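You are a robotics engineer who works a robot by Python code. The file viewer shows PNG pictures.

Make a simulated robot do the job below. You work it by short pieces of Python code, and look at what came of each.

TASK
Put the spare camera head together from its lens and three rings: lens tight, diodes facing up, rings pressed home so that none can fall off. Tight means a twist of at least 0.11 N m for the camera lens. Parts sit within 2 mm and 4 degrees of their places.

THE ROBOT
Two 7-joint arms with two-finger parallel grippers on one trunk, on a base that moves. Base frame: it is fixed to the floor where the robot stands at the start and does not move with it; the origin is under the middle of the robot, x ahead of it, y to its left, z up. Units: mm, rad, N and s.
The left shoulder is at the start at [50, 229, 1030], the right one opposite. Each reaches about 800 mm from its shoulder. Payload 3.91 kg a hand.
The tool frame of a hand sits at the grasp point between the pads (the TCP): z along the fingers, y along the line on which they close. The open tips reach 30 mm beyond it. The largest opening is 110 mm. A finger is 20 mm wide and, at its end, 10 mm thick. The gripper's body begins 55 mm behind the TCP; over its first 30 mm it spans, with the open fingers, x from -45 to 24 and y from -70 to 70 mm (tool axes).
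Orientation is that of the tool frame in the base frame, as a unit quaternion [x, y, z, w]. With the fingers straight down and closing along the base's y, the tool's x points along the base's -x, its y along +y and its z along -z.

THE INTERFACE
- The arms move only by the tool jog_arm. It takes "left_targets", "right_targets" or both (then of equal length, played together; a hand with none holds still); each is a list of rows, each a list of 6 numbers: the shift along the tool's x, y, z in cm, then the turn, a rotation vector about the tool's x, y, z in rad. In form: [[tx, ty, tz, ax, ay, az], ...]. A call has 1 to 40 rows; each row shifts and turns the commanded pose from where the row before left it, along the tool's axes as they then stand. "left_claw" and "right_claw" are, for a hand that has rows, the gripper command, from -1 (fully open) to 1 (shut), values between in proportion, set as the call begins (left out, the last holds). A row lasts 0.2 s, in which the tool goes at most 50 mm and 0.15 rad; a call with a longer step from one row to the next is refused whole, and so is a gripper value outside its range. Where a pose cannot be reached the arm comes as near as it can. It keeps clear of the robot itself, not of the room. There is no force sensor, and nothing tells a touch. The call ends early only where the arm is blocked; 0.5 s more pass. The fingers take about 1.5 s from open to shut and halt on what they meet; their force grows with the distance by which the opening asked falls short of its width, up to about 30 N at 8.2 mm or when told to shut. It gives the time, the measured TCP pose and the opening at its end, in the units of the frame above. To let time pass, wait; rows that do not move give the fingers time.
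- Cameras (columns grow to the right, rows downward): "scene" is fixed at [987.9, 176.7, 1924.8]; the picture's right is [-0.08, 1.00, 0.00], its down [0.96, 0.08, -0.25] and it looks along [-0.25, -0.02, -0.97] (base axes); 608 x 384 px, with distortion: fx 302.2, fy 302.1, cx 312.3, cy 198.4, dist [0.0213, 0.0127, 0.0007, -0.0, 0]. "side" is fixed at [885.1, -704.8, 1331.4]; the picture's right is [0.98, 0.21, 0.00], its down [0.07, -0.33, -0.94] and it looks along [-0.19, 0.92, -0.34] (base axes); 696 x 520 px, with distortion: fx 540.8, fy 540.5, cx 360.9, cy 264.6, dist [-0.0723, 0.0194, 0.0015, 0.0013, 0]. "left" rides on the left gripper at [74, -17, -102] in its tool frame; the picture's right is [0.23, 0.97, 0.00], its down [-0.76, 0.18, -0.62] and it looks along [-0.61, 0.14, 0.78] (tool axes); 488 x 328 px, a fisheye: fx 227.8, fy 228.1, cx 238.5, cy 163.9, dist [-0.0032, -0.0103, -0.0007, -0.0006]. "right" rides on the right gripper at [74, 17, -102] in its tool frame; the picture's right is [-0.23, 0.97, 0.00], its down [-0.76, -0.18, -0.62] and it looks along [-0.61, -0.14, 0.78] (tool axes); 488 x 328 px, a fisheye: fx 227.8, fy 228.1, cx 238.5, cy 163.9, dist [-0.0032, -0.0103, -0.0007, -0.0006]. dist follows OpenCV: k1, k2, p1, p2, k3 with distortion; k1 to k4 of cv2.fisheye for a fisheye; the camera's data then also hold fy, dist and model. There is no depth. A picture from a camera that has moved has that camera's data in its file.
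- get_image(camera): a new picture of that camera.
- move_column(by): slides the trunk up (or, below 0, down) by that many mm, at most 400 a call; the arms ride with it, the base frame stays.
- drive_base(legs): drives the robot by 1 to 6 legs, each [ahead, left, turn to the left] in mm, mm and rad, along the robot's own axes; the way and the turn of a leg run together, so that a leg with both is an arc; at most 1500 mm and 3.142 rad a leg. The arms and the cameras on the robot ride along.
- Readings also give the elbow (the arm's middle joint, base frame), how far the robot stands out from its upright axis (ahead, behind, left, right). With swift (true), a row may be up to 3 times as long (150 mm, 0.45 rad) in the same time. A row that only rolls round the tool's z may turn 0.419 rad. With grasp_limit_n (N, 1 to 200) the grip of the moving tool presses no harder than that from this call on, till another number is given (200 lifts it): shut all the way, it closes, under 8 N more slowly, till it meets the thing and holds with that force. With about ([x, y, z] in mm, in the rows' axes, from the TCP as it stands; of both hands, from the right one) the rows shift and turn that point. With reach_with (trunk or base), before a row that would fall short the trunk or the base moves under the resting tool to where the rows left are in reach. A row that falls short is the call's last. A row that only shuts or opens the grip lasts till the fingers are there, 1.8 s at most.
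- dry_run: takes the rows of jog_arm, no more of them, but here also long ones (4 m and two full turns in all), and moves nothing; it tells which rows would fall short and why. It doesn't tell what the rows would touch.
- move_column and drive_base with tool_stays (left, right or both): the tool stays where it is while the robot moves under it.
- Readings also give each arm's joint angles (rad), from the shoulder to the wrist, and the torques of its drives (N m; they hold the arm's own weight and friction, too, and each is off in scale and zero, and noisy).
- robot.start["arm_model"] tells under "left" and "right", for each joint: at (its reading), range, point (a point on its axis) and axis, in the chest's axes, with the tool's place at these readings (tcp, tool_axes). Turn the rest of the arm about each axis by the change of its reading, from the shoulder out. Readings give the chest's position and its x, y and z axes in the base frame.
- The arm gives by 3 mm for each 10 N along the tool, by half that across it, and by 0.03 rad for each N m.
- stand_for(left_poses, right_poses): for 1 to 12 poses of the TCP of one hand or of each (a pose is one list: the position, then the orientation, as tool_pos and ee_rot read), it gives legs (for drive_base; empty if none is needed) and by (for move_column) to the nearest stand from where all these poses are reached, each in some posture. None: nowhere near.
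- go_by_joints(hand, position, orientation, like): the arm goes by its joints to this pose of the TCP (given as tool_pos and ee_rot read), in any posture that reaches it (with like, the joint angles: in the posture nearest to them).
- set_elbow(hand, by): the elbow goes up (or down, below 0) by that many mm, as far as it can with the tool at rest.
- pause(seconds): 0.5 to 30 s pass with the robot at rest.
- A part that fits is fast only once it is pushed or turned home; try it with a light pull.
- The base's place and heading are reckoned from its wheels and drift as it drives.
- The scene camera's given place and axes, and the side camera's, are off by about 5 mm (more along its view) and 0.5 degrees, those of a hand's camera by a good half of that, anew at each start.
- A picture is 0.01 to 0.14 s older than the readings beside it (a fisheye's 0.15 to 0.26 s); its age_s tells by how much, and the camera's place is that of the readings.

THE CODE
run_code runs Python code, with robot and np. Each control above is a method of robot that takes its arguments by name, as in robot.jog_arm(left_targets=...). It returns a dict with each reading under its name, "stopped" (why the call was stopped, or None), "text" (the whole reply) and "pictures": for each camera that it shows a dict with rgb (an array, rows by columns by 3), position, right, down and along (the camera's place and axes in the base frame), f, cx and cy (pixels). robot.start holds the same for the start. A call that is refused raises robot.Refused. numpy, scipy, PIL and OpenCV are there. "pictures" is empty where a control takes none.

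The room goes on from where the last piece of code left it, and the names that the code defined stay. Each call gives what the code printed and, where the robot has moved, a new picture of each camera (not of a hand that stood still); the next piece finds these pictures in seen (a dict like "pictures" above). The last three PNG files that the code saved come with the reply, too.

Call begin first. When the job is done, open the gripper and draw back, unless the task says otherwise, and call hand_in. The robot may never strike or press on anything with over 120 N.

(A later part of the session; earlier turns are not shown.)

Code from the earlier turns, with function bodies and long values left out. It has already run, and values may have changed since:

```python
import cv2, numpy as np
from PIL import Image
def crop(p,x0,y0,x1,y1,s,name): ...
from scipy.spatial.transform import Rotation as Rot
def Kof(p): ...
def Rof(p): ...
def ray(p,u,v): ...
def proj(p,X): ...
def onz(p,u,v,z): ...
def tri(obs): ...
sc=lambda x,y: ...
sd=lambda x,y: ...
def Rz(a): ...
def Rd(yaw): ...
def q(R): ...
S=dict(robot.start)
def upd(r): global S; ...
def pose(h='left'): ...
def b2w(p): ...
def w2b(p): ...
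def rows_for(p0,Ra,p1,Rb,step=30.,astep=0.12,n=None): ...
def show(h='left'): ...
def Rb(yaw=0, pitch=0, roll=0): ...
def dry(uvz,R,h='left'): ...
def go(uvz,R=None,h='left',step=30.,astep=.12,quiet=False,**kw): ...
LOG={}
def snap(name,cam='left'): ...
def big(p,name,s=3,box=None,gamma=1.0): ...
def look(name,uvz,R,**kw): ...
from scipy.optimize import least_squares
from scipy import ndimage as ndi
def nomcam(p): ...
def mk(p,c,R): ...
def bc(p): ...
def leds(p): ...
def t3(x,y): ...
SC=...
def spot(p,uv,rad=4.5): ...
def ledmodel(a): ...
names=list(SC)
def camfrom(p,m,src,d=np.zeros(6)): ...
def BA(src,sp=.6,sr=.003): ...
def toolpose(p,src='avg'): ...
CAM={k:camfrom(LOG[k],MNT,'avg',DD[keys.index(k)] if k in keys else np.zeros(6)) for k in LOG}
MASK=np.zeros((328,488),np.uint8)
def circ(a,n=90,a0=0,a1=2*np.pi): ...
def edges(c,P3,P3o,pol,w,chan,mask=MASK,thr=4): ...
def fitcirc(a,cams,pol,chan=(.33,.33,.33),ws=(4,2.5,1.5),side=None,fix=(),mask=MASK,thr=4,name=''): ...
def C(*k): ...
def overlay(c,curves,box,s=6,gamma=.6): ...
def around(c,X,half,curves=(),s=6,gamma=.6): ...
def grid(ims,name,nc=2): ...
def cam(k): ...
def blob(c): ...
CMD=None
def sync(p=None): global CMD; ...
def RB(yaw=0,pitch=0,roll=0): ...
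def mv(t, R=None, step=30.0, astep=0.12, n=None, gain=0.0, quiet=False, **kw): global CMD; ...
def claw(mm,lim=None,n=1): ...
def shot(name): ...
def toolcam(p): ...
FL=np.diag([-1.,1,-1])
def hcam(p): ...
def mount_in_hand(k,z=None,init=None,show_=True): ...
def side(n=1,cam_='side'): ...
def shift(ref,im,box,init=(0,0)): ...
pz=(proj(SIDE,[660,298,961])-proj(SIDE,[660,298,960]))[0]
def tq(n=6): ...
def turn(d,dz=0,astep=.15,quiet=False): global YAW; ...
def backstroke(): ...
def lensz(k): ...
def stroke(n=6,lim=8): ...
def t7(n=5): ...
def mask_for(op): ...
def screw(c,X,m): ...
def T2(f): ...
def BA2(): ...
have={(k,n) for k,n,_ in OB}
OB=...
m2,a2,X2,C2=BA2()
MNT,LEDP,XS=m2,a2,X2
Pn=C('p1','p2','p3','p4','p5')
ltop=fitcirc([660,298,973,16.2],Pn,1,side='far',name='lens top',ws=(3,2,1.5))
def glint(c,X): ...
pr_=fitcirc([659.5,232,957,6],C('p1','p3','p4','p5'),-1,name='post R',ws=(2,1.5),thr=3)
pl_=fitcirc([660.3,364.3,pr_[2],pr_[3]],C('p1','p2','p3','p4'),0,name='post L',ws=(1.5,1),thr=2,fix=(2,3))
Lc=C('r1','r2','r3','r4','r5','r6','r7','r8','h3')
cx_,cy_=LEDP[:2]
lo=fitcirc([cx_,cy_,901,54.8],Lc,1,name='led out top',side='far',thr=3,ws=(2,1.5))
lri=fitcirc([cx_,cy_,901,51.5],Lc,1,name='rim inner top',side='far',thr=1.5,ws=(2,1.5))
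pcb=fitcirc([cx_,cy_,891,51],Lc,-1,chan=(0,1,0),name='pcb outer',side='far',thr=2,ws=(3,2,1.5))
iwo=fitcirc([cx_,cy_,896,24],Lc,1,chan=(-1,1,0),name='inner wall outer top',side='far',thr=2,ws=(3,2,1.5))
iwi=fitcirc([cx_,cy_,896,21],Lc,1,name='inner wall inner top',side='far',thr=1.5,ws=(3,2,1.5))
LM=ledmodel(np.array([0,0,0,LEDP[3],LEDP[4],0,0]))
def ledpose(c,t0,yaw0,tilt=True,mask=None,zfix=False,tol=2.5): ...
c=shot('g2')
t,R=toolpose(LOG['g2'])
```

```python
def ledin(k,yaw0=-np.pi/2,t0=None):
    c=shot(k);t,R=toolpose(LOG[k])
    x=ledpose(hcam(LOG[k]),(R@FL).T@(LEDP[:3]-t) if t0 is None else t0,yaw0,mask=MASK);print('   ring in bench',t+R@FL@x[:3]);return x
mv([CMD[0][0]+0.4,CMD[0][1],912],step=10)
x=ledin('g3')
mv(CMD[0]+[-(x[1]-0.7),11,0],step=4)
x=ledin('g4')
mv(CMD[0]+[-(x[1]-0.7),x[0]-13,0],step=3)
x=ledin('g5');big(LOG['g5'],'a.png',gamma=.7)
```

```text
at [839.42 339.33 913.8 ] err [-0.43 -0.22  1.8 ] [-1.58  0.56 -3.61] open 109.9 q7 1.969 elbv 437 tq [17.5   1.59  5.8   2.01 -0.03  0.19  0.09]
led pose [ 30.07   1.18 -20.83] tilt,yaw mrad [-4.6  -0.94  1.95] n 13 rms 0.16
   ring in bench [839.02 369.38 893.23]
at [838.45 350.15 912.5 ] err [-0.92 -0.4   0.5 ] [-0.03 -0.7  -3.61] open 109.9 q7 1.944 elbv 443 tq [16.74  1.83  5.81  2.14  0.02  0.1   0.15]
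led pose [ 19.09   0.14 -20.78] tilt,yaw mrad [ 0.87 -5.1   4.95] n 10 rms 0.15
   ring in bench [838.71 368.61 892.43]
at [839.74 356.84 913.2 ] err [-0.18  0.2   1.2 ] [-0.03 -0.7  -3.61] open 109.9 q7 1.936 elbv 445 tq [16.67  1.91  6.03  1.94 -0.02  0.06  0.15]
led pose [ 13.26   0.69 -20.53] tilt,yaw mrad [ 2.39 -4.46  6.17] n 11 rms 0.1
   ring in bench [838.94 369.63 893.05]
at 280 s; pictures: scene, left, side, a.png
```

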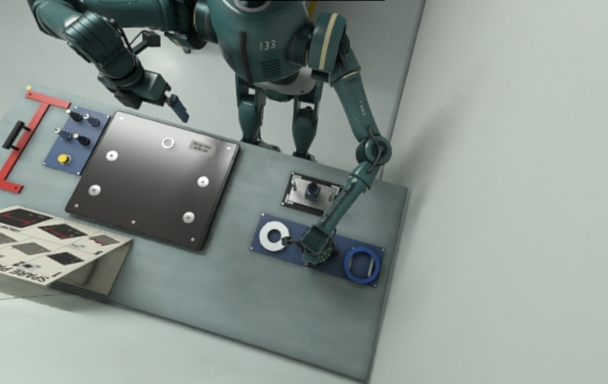

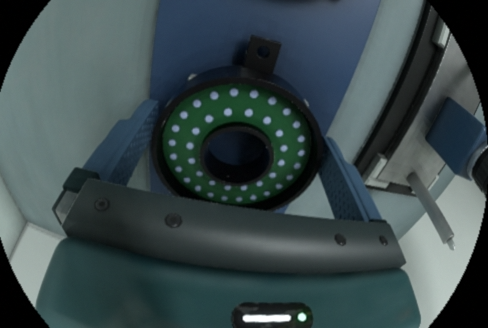

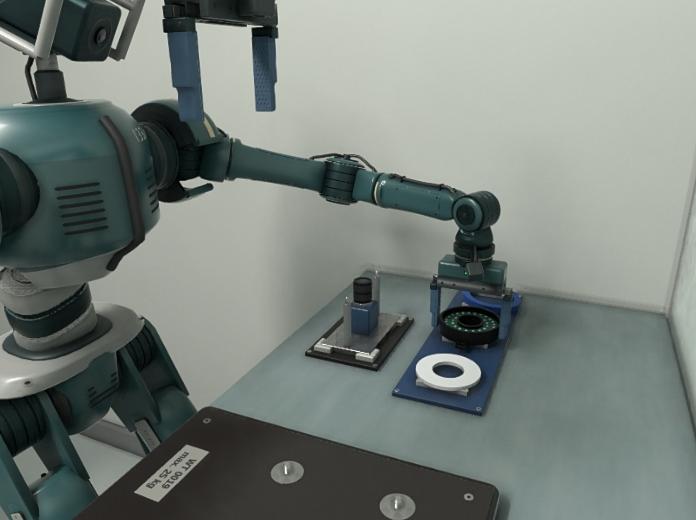

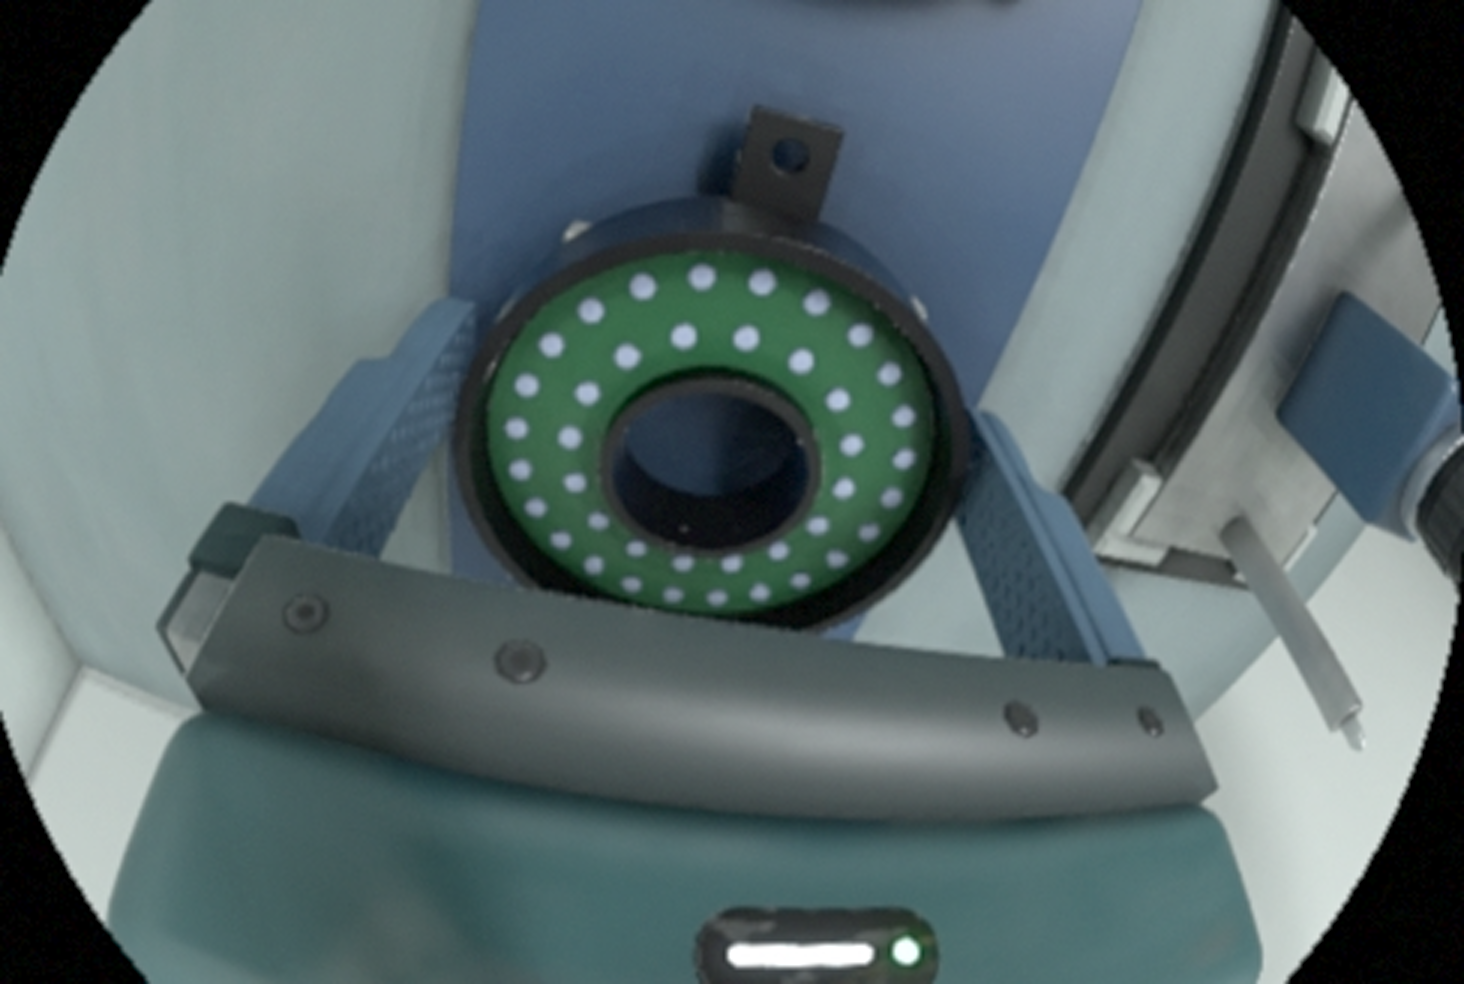

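```python
_leds=leds
def leds(p):
    im=p['rgb'].astype(float)
    g=((im[...,1]>im[...,0]*1.3)&(im[...,1]>im[...,2]*1.12)&(im[...,1]>25));g[225:]=False
    g=ndi.binary_closing(g,iterations=1);lab,n=ndi.label(g);sz=ndi.sum(g,lab,range(1,n+1));G=lab==1+np.argmax(sz)
    hull=np.zeros(g.shape,np.uint8);cv2.fillPoly(hull,[cv2.convexHull(np.argwhere(G)[:,::-1].astype(np.int32))],1)
    b=im[...,2]+im[...,0];bg=np.median(b[G]);hi=np.percentile(b[hull>0],97)
    m=(b>(bg+hi)/2)&(ndi.binary_dilation(hull,iterations=2));lab,n=ndi.label(m);out=[]
    for i in range(1,n+1):
        s=lab==i;A=s.sum()
        if A<4 or A>110: continue
        d=ndi.binary_dilation(s,iterations=1);ring=ndi.binary_dilation(d,iterations=2)&~ndi.binary_dilation(d,iterations=1)
        if G[ring].mean()<.8: continue
        w=np.clip((b-bg)/(hi-bg)-.2,0,.55)*d;out.append(ndi.center_of_mass(w)[::-1])
    return np.array(out).reshape(-1,2)
x=ledpose(hcam(LOG['g5']),[13,0.7,-20.5],-np.pi/2,mask=MASK)
for i in range(2):
    mv(CMD[0]+[0,4.5,0],step=1.5)
    x=ledin('g6')
big(LOG['g6'],'a.png',gamma=.7)
```

```text
led pose [ 13.36   0.73 -20.58] tilt,yaw mrad [-0.08 -3.12  3.5 ] n 36 rms 0.11
at [840.01 360.06 913.6 ] err [ 0.09 -1.08  1.6 ] [-0.03 -0.7  -0.8 ] open 109.9 q7 1.925 elbv 444 tq [16.62  1.88  5.66  1.48 -0.03 -0.02  0.03]
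led pose [  9.62   0.47 -20.6 ] tilt,yaw mrad [-0.54 -2.02 -4.32] n 37 rms 0.11
   ring in bench [839.15 369.15 893.69]
at [840.54 365.99 913.1 ] err [0.62 0.34 1.1 ] [-1.58  0.57 -0.8 ] open 109.9 q7 1.911 elbv 450 tq [17.35  1.44  5.63  1.34 -0.14  0.21  0.06]
led pose [  7.91   0.48 -20.99] tilt,yaw mrad [-1.43 -3.13 -3.54] n 37 rms 0.11
   ring in bench [839.88 373.81 892.53]
at 282 s; pictures: scene, left, side, a.png
```

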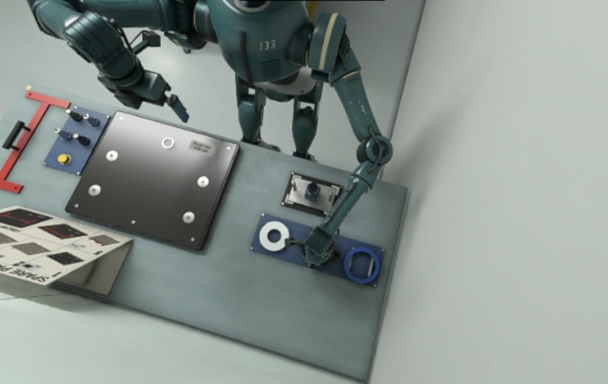

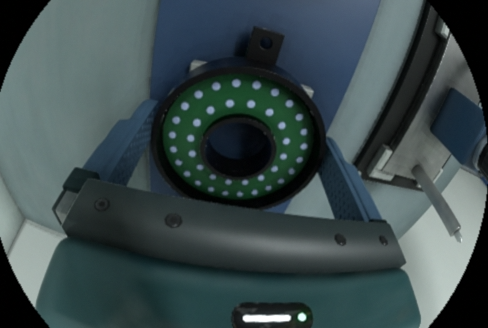

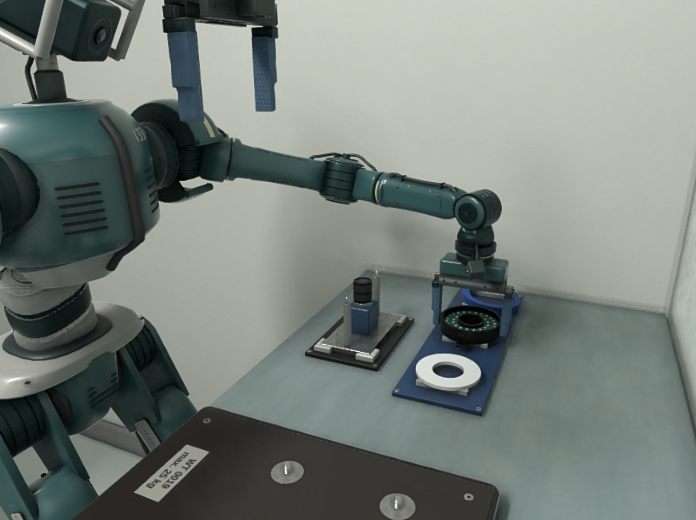

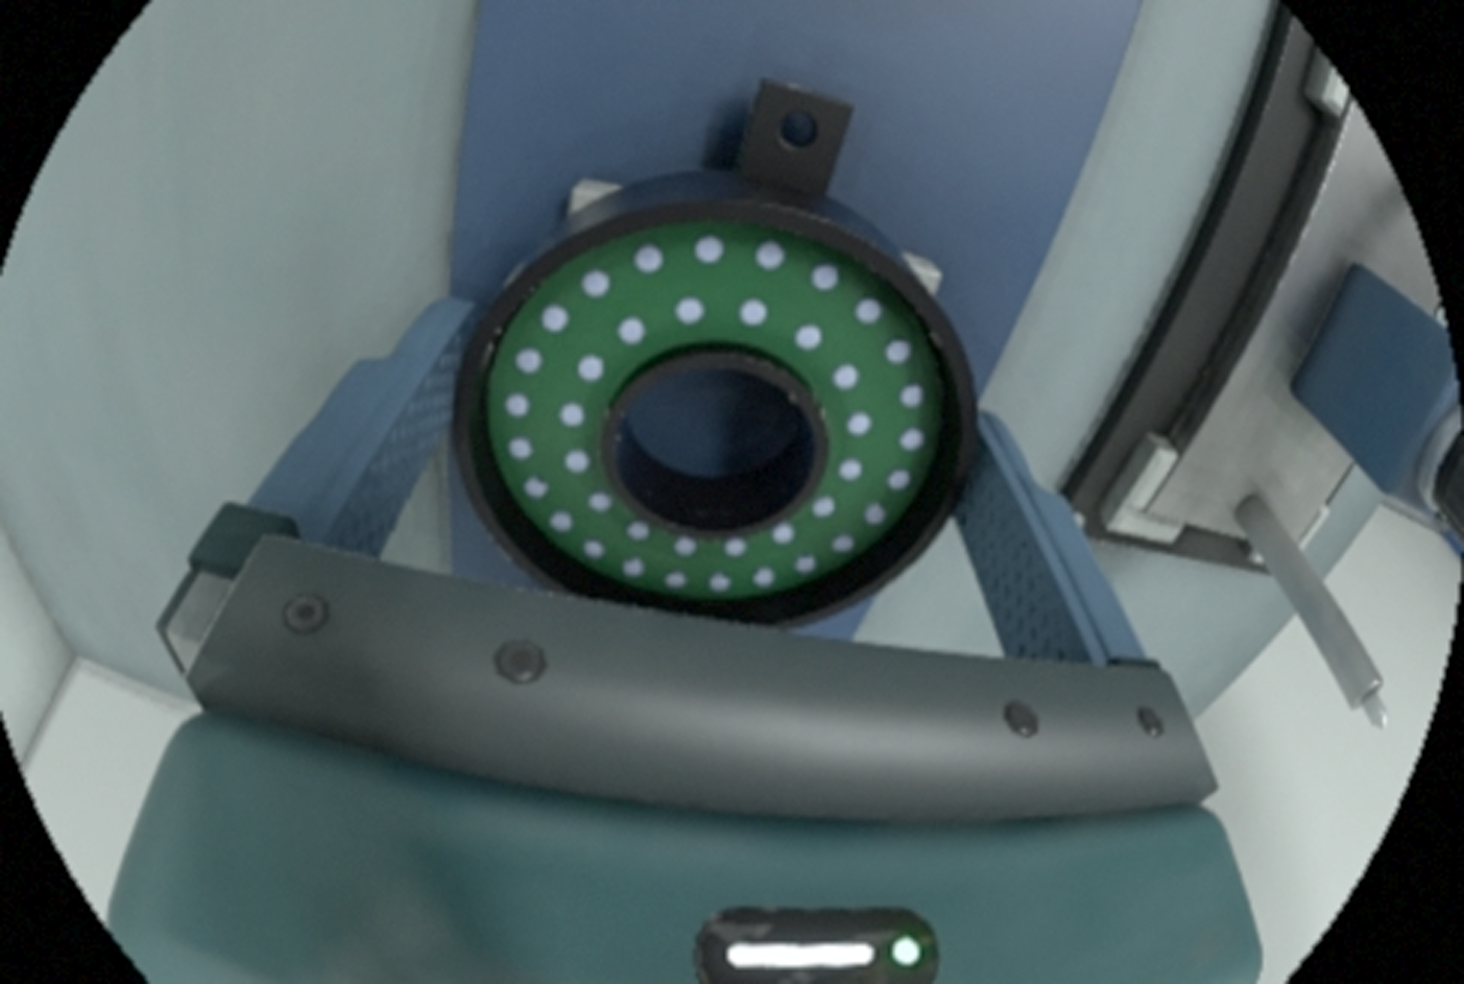

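```python
claw(0,lim=200)
x=ledin('g7',t0=[7.9,.5,-21])
mv(CMD[0]+[0,0,20],step=5)
x=ledin('g8',t0=x[:3])
upd(robot.pause(seconds=3))
x=ledin('g9',t0=x[:3])
```

```text
opening 109.7
led pose [  7.93   0.47 -20.96] tilt,yaw mrad [-2.02 -3.56 -3.25] n 37 rms 0.11
   ring in bench [839.95 373.74 892.6 ]
at [839.72 366.02 934.3 ] err [-0.2   0.38  2.3 ] [-0.03 -0.7  -0.8 ] open 109.6 q7 1.92 elbv 453 tq [18.2   1.75  6.3   1.76  0.04  0.04  0.09]
led pose [  7.94   0.47 -20.97] tilt,yaw mrad [-1.61 -3.69 -3.32] n 37 rms 0.1
   ring in bench [839.35 373.08 913.33]
led pose [  7.93   0.47 -20.97] tilt,yaw mrad [-2.39 -3.73 -3.4 ] n 37 rms 0.11
   ring in bench [839.05 373.32 913.03]
at 289 s; pictures: scene, left, side
```

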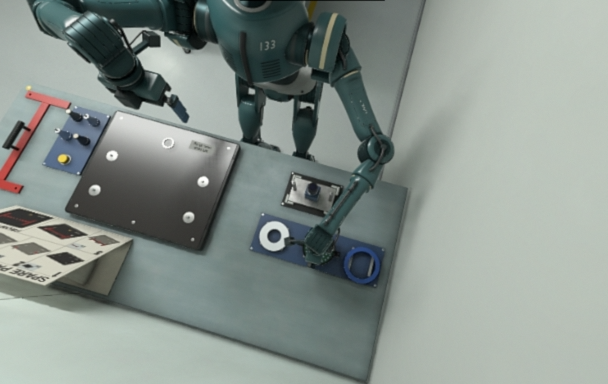

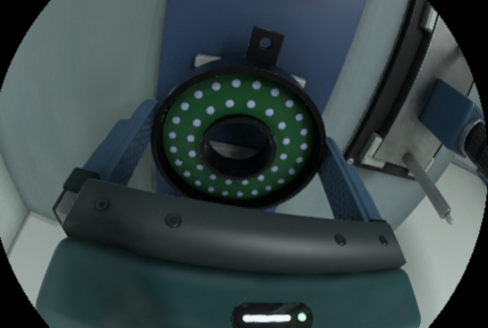

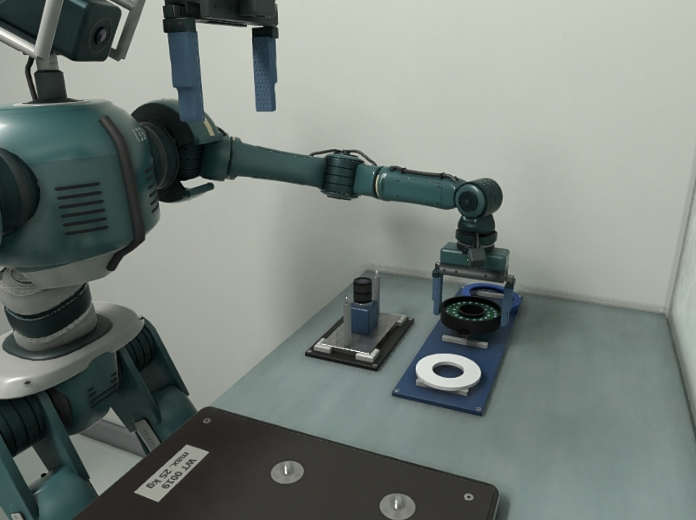

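```python
XH=x.copy()
mv([839.5,360,1045],step=20)
mv([660,289.7,1040],RB(np.pi/2),step=20,gain=.5)
mv([660,289.7,1016],step=8,gain=.4)
x=ledin('g10',t0=XH[:3])
def ringpts(x,P3): return np.array(P3,float)@(Rot.from_rotvec([x[3],x[4],0]).as_matrix()@Rz(x[5])).T+x[:3]
h=hcam(LOG['g10'])
eh=fitcirc([*ringpts(x,[[0,-66.2,-11]])[0],2.8],[hcam(LOG['g9'])],-1,chan=(0,0,1),fix=(2,),ws=(2,1.5),thr=2,name='ear hole');print(ringpts(x,[[0,-66.2,-11]]))
Image.fromarray(overlay(CAM['g10'],[XS,circ(pr_,20),[[659.3,231.3,969]]],(130,0,400,200),5,.6)).save('a.png')
sd_=snap('s2','side');big(sd_,'b.png',10,(315,235,415,330),.6)
```

```text
at [ 838.93  359.33 1046.1 ] err [-0.57 -0.67  1.1 ] [-1.58  0.56 -3.61] open 109.6 q7 1.953 elbv 450 tq [18.29  0.65  6.49  1.67 -0.04  0.11  0.09]
at [ 658.94  289.38 1040.7 ] err [-1.06 -0.32  0.7 ] [-2.81 -0.28  0.24] open 109.6 q7 2.546 elbv 517 tq [12.39  1.27  6.64  0.24  0.06  0.04  0.06]
at [ 660.56  287.97 1016.7 ] err [ 0.56 -1.73  0.7 ] [-1.41 -0.14 -2.69] open 109.6 q7 2.534 elbv 519 tq [12.22  1.74  6.56  0.65 -0.05  0.13  0.08]
led pose [  7.88   0.47 -20.96] tilt,yaw mrad [-1.63 -1.57 -2.64] n 37 rms 0.12
   ring in bench [659.9  295.84 996.25]
ear hole [-58.39   0.37 -32.06   3.03] n 90 med 0.15
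[[-58.3    0.62 -32.06]]
at 294 s; pictures: scene, left, side, a.png, b.png
```

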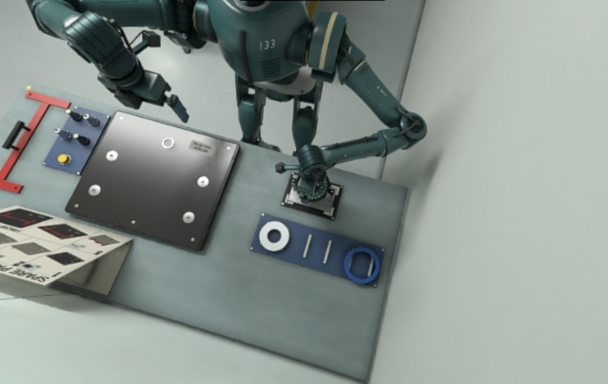

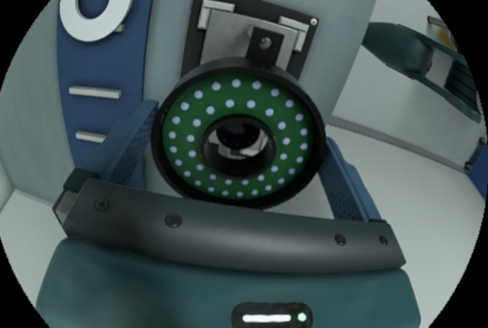

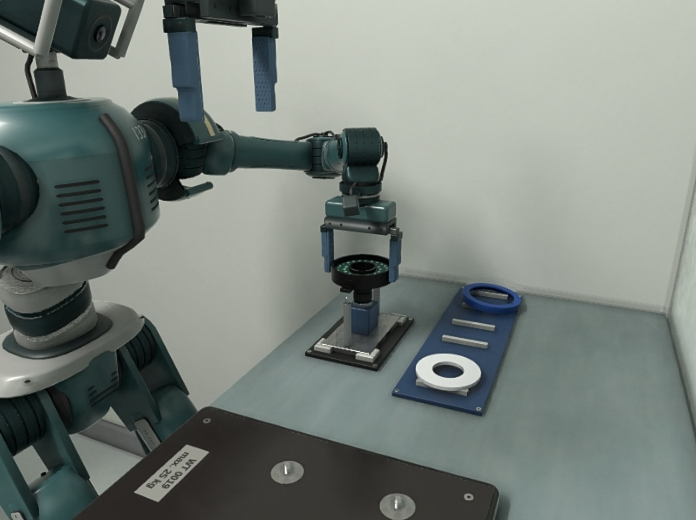

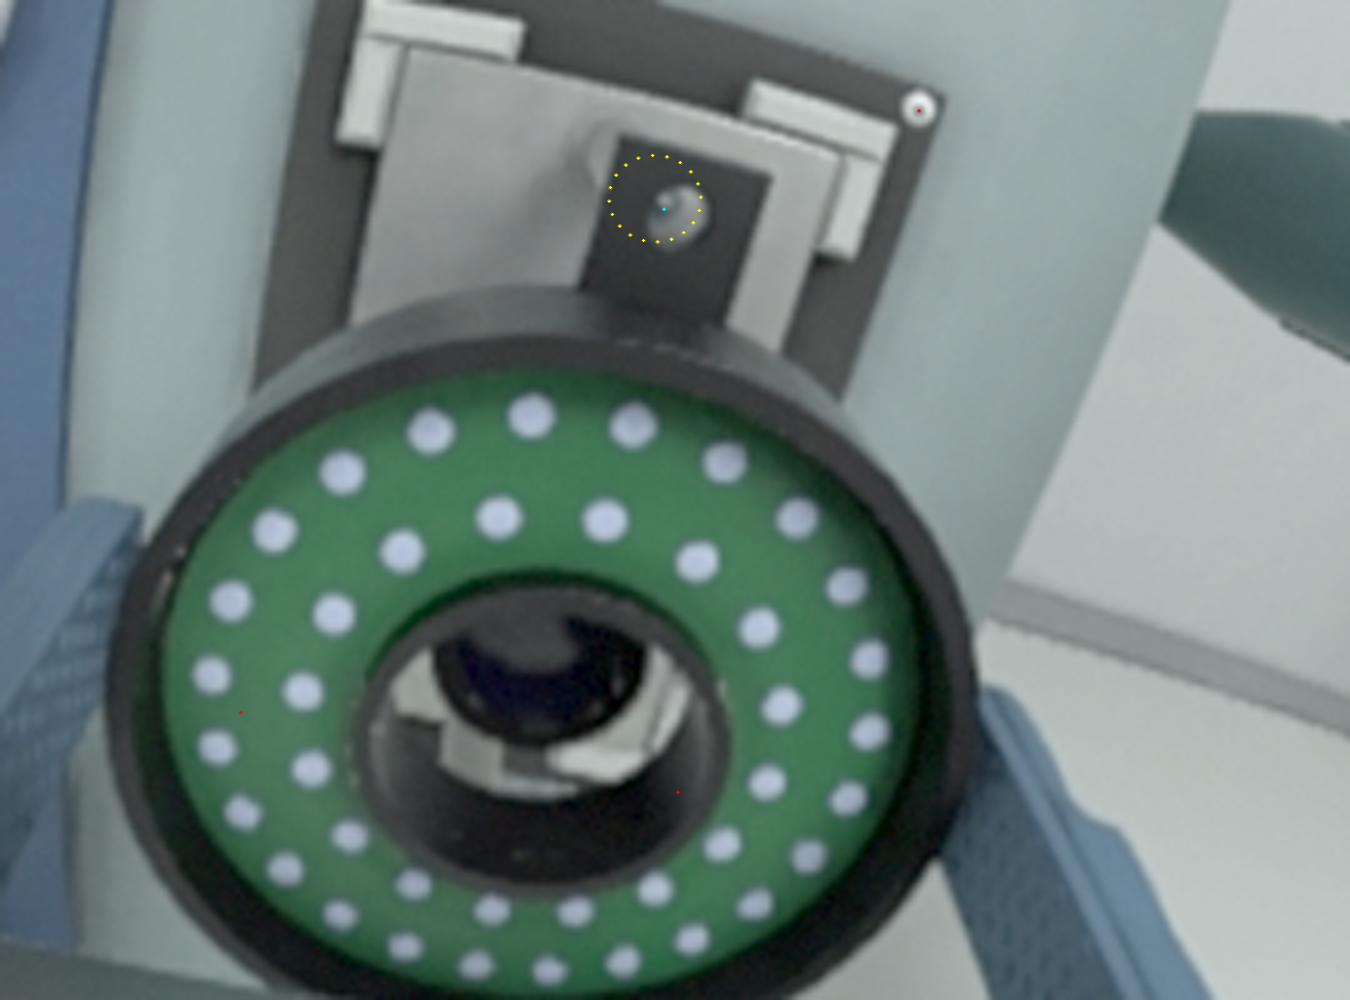

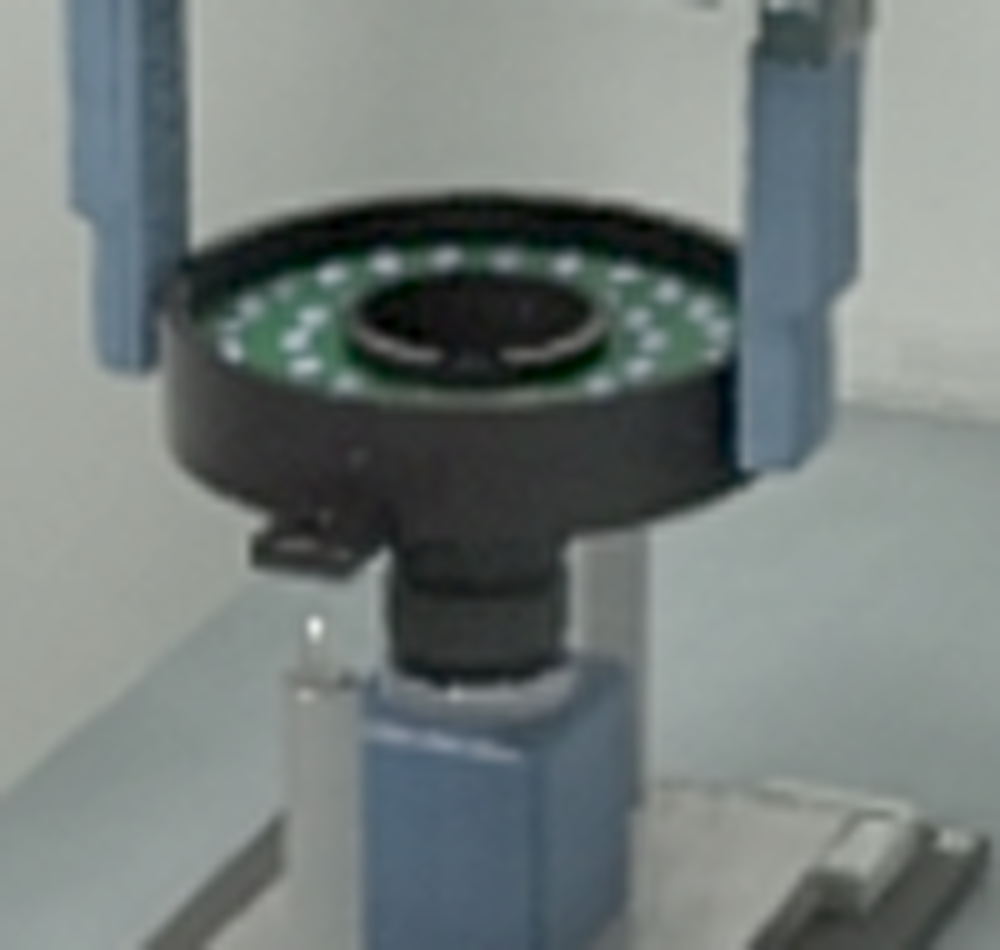

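```python
def pinin(k):
    p=LOG[k];h=hcam(p);t,R=toolpose(p);Rh=R@FL
    X=Rh.T@(np.array([659.3,231.2,969])-t);g=glint(h,X);pin=onz(h,*g,X[2])
    Lx=Rh.T@(ltop[:3]-t)
    m=np.ones((328,488),np.uint8);cv2.fillPoly(m,[np.round(proj(h,circ([7.9,.47,-36.5,19.5]))).astype(np.int32)],0)
    m2=np.ones((328,488),np.uint8);cv2.fillPoly(m2,[np.round(proj(h,circ([7.9,.47,-16.5,19.5]))).astype(np.int32)],0)
    try: L=fitcirc([*Lx,16.2],[h],1,side='far',fix=(2,3),mask=m|m2,ws=(3,1.5),name='lens (pred %s)'%Lx)
    except Exception as e: L=None
    print('pin',pin,'pred',X,'hole',[-58.35,.45]);return pin,L
pin,L=pinin('g10')
d=(pin[:2]-[-58.35,.45]);d2=L[:2]-[7.9,.47];print(d,d2)
dd=np.array([(d[0]+d2[0])/2,(d[1]+d2[1])/2])
mv(CMD[0]+[-dd[1],dd[0],-8],step=4)
x=ledin('g11',t0=XH[:3]);pin,L=pinin('g11')
Image.fromarray(overlay(hcam(LOG['g11']),[[pin],circ(L,30)],(190,10,310,170),6,.6)).save('a.png')
```

```text
lens (pred [ 10.07   0.61 -43.25]) [  9.3    0.48 -43.25  16.2 ] n 44 med 0.14
pin [-57.74   1.09 -48.41] pred [-56.67   0.96 -48.41] hole [-58.35, 0.45]
[0.61 0.64] [1.4  0.01]
at [ 659.33  289.97 1008.6 ] err [-0.56 -0.04  0.32] [-0.84 -0.09 -1.62] open 109.6 q7 2.529 elbv 521 tq [11.92  2.44  6.59  0.72 -0.07  0.19  0.05]
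led pose [  7.87   0.46 -20.95] tilt,yaw mrad [-1.71 -1.47 -2.63] n 37 rms 0.12
   ring in bench [658.43 297.53 987.77]
lens (pred [  8.36  -0.86 -34.77]) [  8.02  -0.21 -34.77  16.2 ] n 49 med 0.13
pin [-59.9   -3.24 -39.96] pred [-58.39  -0.53 -39.96] hole [-58.35, 0.45]
at 296 s; pictures: scene, left, side, a.png
```

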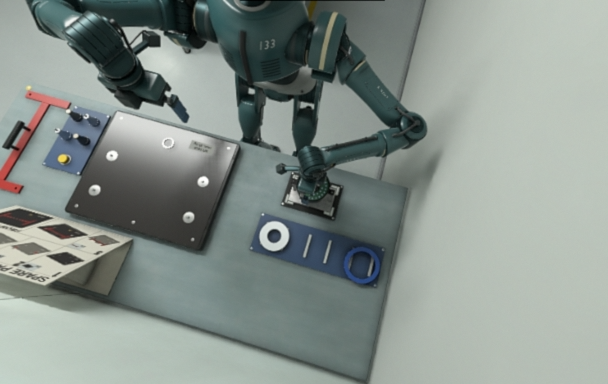

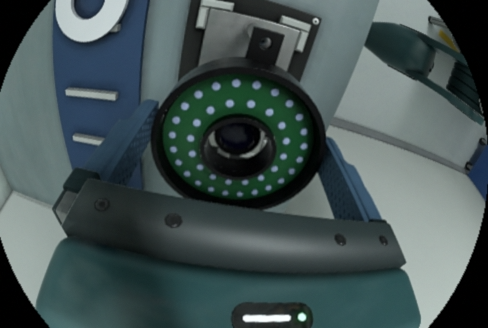

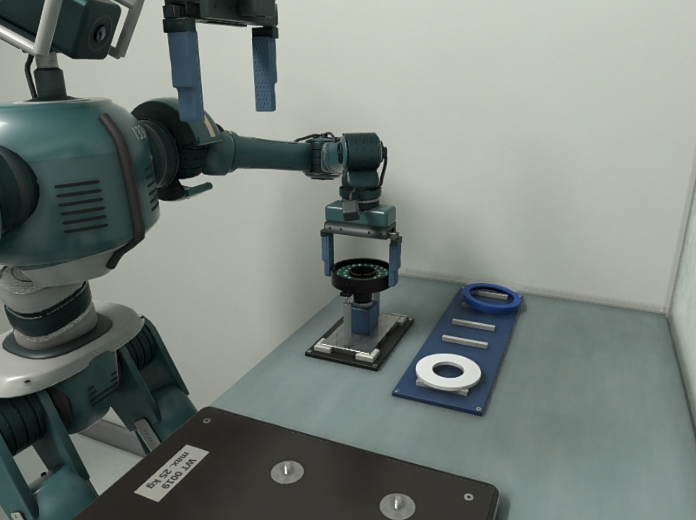

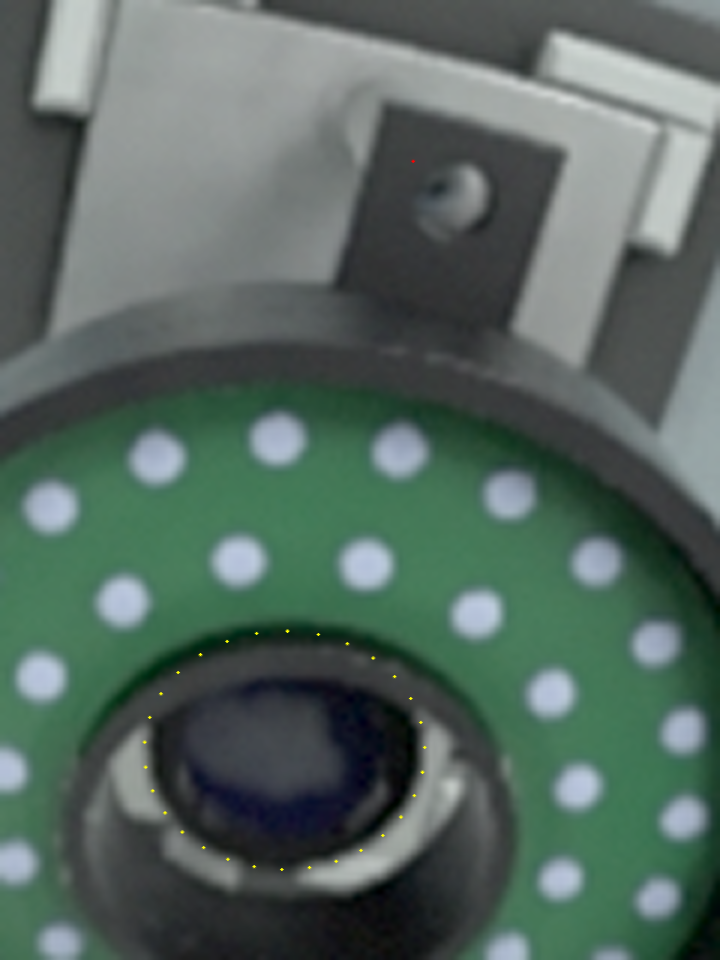

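```python
mv(CMD[0]+[0.4,0,0])
ref=side();z0=CMD[0][2];HB=(330,208,394,238);RBX=(336,262,386,292)
def dstep(dz,box=None):
    mv(CMD[0]+[0,0,dz],step=3);im=side()
    s=shift(ref,im,HB,(0,(w2b(S['left_tool_pos'])[2]-z0)*pz[1]));msg='   cmd %.1f hand dz %.2f dxpx %.2f'%(CMD[0][2]-z0,s[1]/pz[1],s[0])
    if box: s2=shift(ref,im,box,s);msg+=' part dz %.2f'%(s2[1]/pz[1])
    print(msg);return s[1]/pz[1]
for dz in [-3,-2.5,-2.5,-2,-2,-2]:
    a=dstep(dz,RBX)
    if a-(CMD[0][2]-z0)>2: break
x=ledin('g12',t0=XH[:3])
Image.fromarray(overlay(hcam(LOG['g12']),[],(190,10,310,170),6,.6)).save('a.png')
sd_=snap('s2','side');big(sd_,'b.png',10,(315,235,415,330),.6)
```

```text
at [ 659.29  290.17 1008.4 ] err [-1.    0.15  0.12] [-0.84 -0.09 -1.62] open 109.6 q7 2.529 elbv 521 tq [12.51  2.05  6.68  0.93 -0.01  0.12  0.1 ]
at [ 659.98  289.79 1005.3 ] err [-0.31 -0.22  0.02] [-0.84 -0.09 -1.62] open 109.6 q7 2.527 elbv 521 tq [12.07  2.4   6.61  0.95 -0.06  0.16  0.08]
   cmd -3.0 hand dz -2.50 dxpx 0.09 part dz -2.33
at [ 659.96  289.89 1003.3 ] err [-0.33 -0.12  0.52] [-0.84 -0.09 -1.62] open 109.6 q7 2.525 elbv 523 tq [12.01  2.43  6.58  1.   -0.06  0.16  0.08]
   cmd -5.5 hand dz -6.15 dxpx 0.18 part dz -5.52
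at [ 660.18  290.85 1000.1 ] err [-0.12  0.84 -0.18] [-0.84 -0.09 -1.62] open 109.6 q7 2.524 elbv 523 tq [12.11  2.14  6.62  0.93 -0.07  0.17  0.08]
   cmd -8.0 hand dz -9.22 dxpx 0.24 part dz -8.38
at [659.06 290.32 999.9 ] err [-1.24  0.31  1.62] [-0.84 -0.09 -1.62] open 109.6 q7 2.524 elbv 518 tq [11.89  2.09  6.47  0.79 -0.1   0.2   0.07]
   cmd -10.0 hand dz -10.27 dxpx 0.27 part dz -9.29
at [658.45 290.3  996.1 ] err [-1.84  0.29 -0.18] [ 0.7  -1.35  1.2 ] open 109.6 q7 2.525 elbv 522 tq [11.61  2.44  6.26  1.43  0.09  0.07  0.09]
   cmd -12.0 hand dz -12.81 dxpx 0.39 part dz -11.57
at [659.47 289.28 995.3 ] err [-0.82 -0.73  1.02] [1.97 0.2  1.2 ] open 109.6 q7 2.522 elbv 522 tq [12.4   1.57  6.36  1.13 -0.02  0.02  0.11]
   cmd -14.0 hand dz -15.02 dxpx 0.18 part dz -13.59
led pose [  7.88   0.46 -20.96] tilt,yaw mrad [-1.62 -1.73 -2.72] n 37 rms 0.11
   ring in bench [658.9  297.85 974.83]
at 300 s; pictures: scene, left, side, a.png, b.png
```

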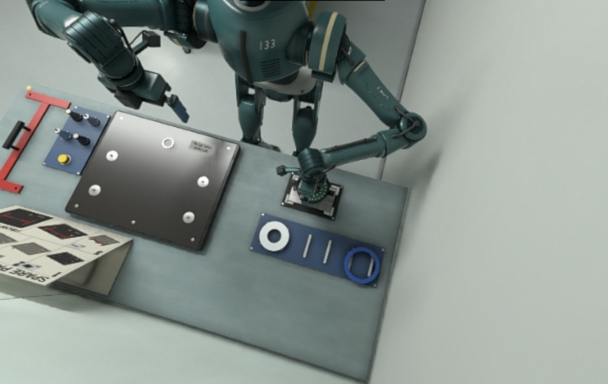

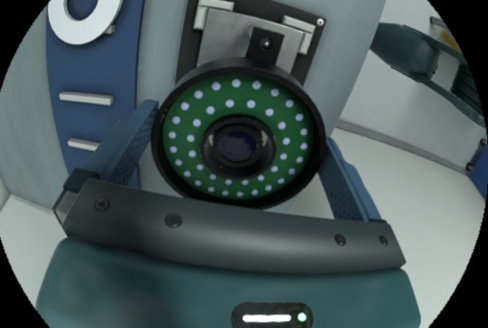

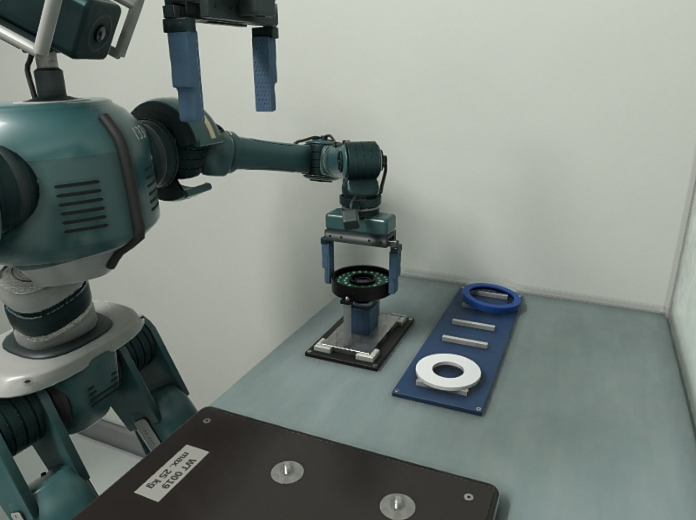

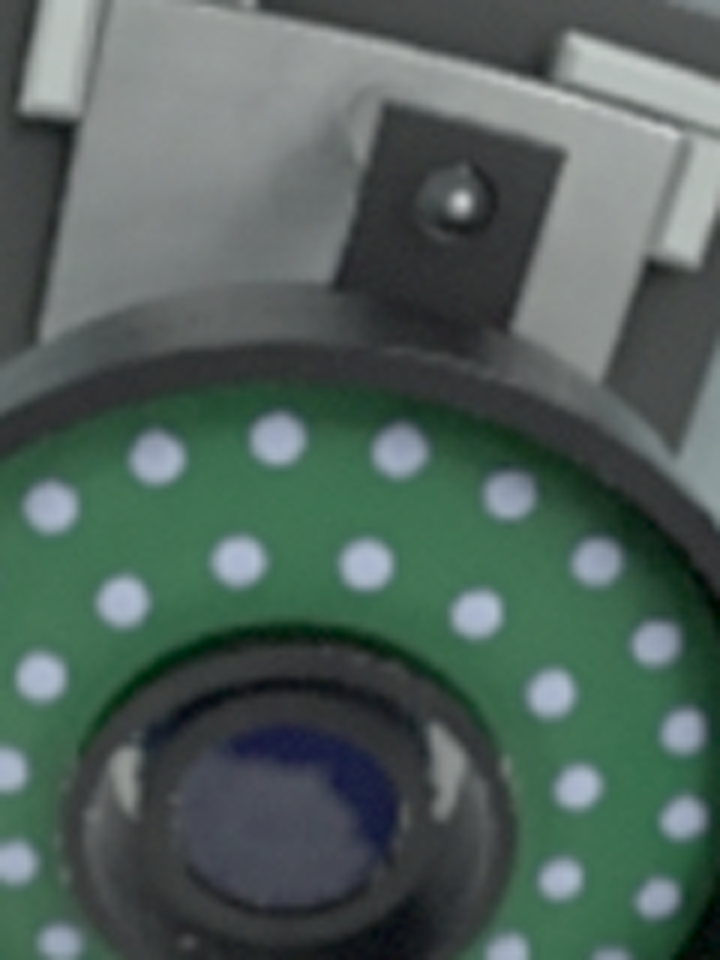

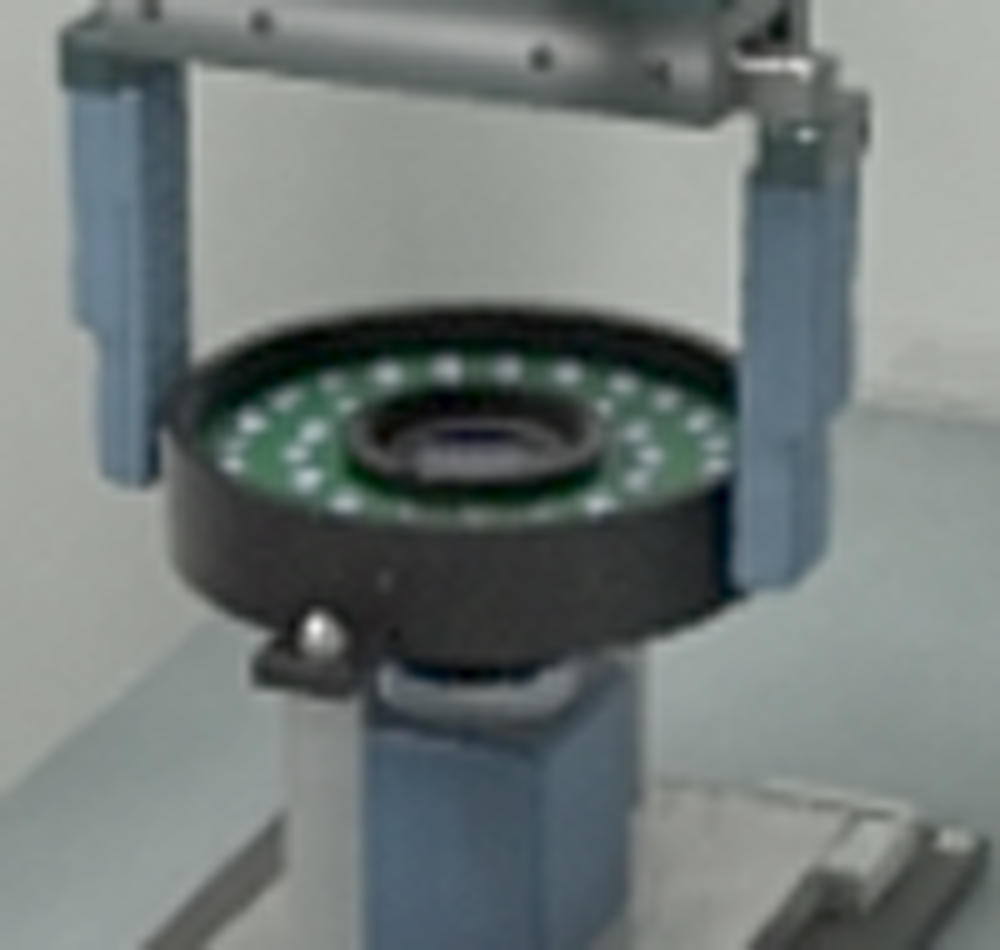

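```python
for dz in [-1.5,-1.5,-1.5,-1.5,-1.5]:
    a=dstep(dz,RBX)
x=ledin('g13',t0=XH[:3])
```

```text
at [659.59 289.21 995.2 ] err [-0.7  -0.81  2.42] [ 0.7  -1.35 -1.62] open 109.6 q7 2.522 elbv 522 tq [10.23  2.03  5.58  0.74 -0.03  0.39  0.02]
   cmd -15.5 hand dz -15.49 dxpx 0.14 part dz -14.03
at [659.71 289.13 995.3 ] err [-0.59 -0.88  4.02] [-0.84 -0.09 -1.62] open 109.6 q7 2.522 elbv 522 tq [9.69 1.39 4.39 0.59 0.08 0.02 0.09]
   cmd -17.0 hand dz -15.48 dxpx 0.12 part dz -14.03
at [659.91 289.17 995.3 ] err [-0.39 -0.84  5.52] [ 1.97  0.2  -1.62] open 109.6 q7 2.52 elbv 522 tq [ 7.79  1.53  3.68  0.63 -0.15  0.54  0.03]
   cmd -18.5 hand dz -15.43 dxpx 0.29 part dz -14.02
at [659.91 289.17 995.3 ] err [-0.39 -0.84  7.02] [ 1.97  0.2  -1.62] open 109.6 q7 2.519 elbv 518 tq [ 6.44  0.96  2.42  0.25 -0.26  0.53  0.06]
   cmd -20.0 hand dz -15.44 dxpx 0.29 part dz -14.03
at [659.91 289.17 995.3 ] err [-0.39 -0.84  8.52] [ 1.97  0.2  -1.62] open 109.6 q7 2.519 elbv 521 tq [ 5.81  0.85  1.86  0.18 -0.3   0.56  0.08]
   cmd -21.5 hand dz -15.45 dxpx 0.29 part dz -14.05
led pose [  7.88   0.47 -20.95] tilt,yaw mrad [-1.65 -1.55 -2.7 ] n 38 rms 0.11
   ring in bench [659.29 297.85 974.88]
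at 302 s; pictures: scene, side
```

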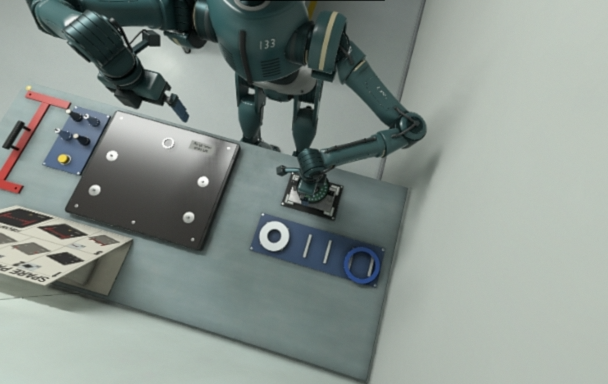

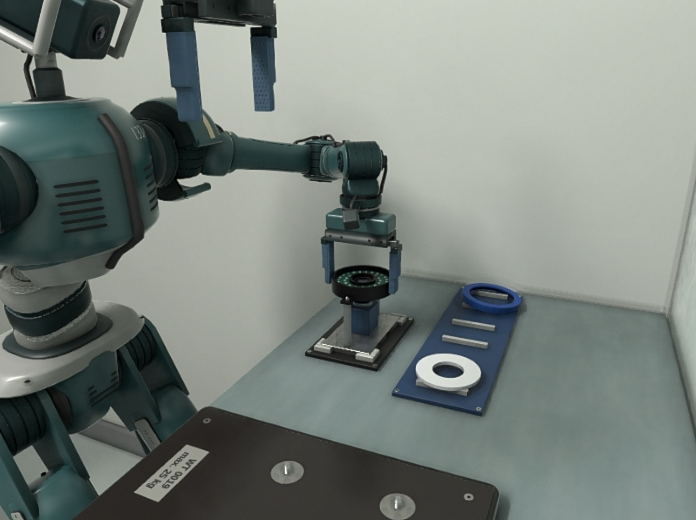

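```python
for dz in [-1.5,-1.5,-1.5,-1.5]:
    a=dstep(dz,RBX)
    if a<-16.1: break
x=ledin('g13',t0=XH[:3])
```

```text
at [659.91 289.17 995.3 ] err [-0.39 -0.84 10.02] [ 1.97  0.2  -1.62] open 109.6 q7 2.519 elbv 521 tq [ 4.4   0.63  0.72  0.06 -0.34  0.67  0.08]
   cmd -23.0 hand dz -15.47 dxpx 0.29 part dz -14.04
at [659.91 289.17 995.3 ] err [-0.39 -0.84 11.52] [1.97 0.2  1.2 ] open 109.6 q7 2.519 elbv 521 tq [ 3.73  0.57  0.16 -0.01 -0.38  0.78  0.07]
   cmd -24.5 hand dz -15.54 dxpx 0.26 part dz -14.05
at [659.83 289.05 995.2 ] err [-0.47 -0.96 12.92] [ 3.52 -1.07  1.2 ] open 109.7 q7 2.519 elbv 521 tq [ 2.41  0.56 -0.94  0.14 -0.41  1.03  0.16]
   cmd -26.0 hand dz -15.71 dxpx 0.17 part dz -14.05
at [659.83 289.05 995.  ] err [-0.47 -0.96 14.22] [ 7.88 -2.05  4.02] open 109.7 q7 2.52 elbv 521 tq [ 1.74  0.81 -1.54  0.05 -0.38  1.11  0.16]
   cmd -27.5 hand dz -15.92 dxpx 0.05 part dz -14.05
led pose [  7.89   0.47 -20.6 ] tilt,yaw mrad [ 2.5   4.92 -2.97] n 38 rms 0.11
   ring in bench [659.17 297.64 974.67]
at 305 s; pictures: scene, side
```

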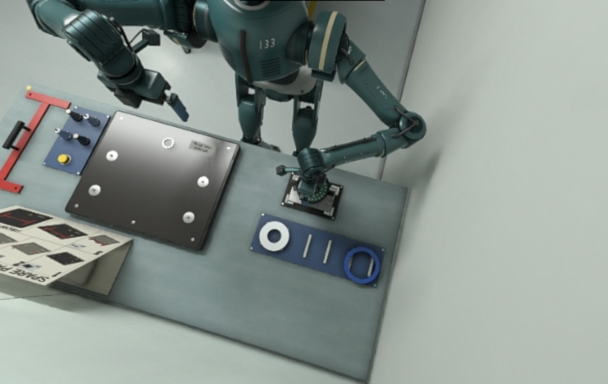

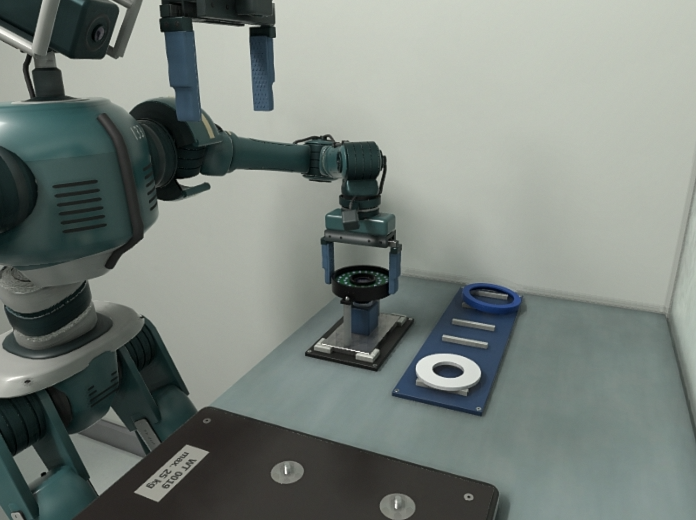

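```python
for dz in [12.5,1.5,1.2,1.0]:
    a=dstep(dz,RBX);print('      base plate shift',shift(ref,side(),(318,335,392,366))/[1,pz[1]])
    if a>-14: break
```

```text
at [659.83 289.05 995.  ] err [-0.47 -0.96  1.72] [ 8.16 -4.87  4.02] open 109.6 q7 2.525 elbv 521 tq [10.9   2.49  6.18  1.01  0.12  0.29  0.08]
   cmd -15.0 hand dz -16.09 dxpx -0.08 part dz -14.01
      base plate shift [-0.   -0.03]
at [659.83 289.05 995.  ] err [-0.47 -0.96  0.22] [ 5.35 -5.15  4.02] open 109.6 q7 2.525 elbv 521 tq [12.77  2.74  7.31  1.13  0.14  0.08  0.11]
   cmd -13.5 hand dz -16.02 dxpx -0.03 part dz -14.02
      base plate shift [-0.   -0.03]
at [659.83 289.05 995.  ] err [-0.47 -0.96 -0.98] [ 2.53 -5.43  1.2 ] open 109.6 q7 2.525 elbv 521 tq [14.29  2.65  8.1   1.05  0.16 -0.14  0.08]
   cmd -12.3 hand dz -15.93 dxpx -0.04 part dz -14.02
      base plate shift [-0.01 -0.03]
at [659.49 289.7  994.4 ] err [-0.8  -0.32 -2.58] [ 0.98 -4.16  2.75] open 109.6 q7 2.524 elbv 521 tq [15.24  2.24  8.84  0.98  0.09 -0.09  0.07]
   cmd -11.3 hand dz -15.85 dxpx 0.11 part dz -13.94
      base plate shift [-0.  0.]
at 307 s; pictures: scene, side
```

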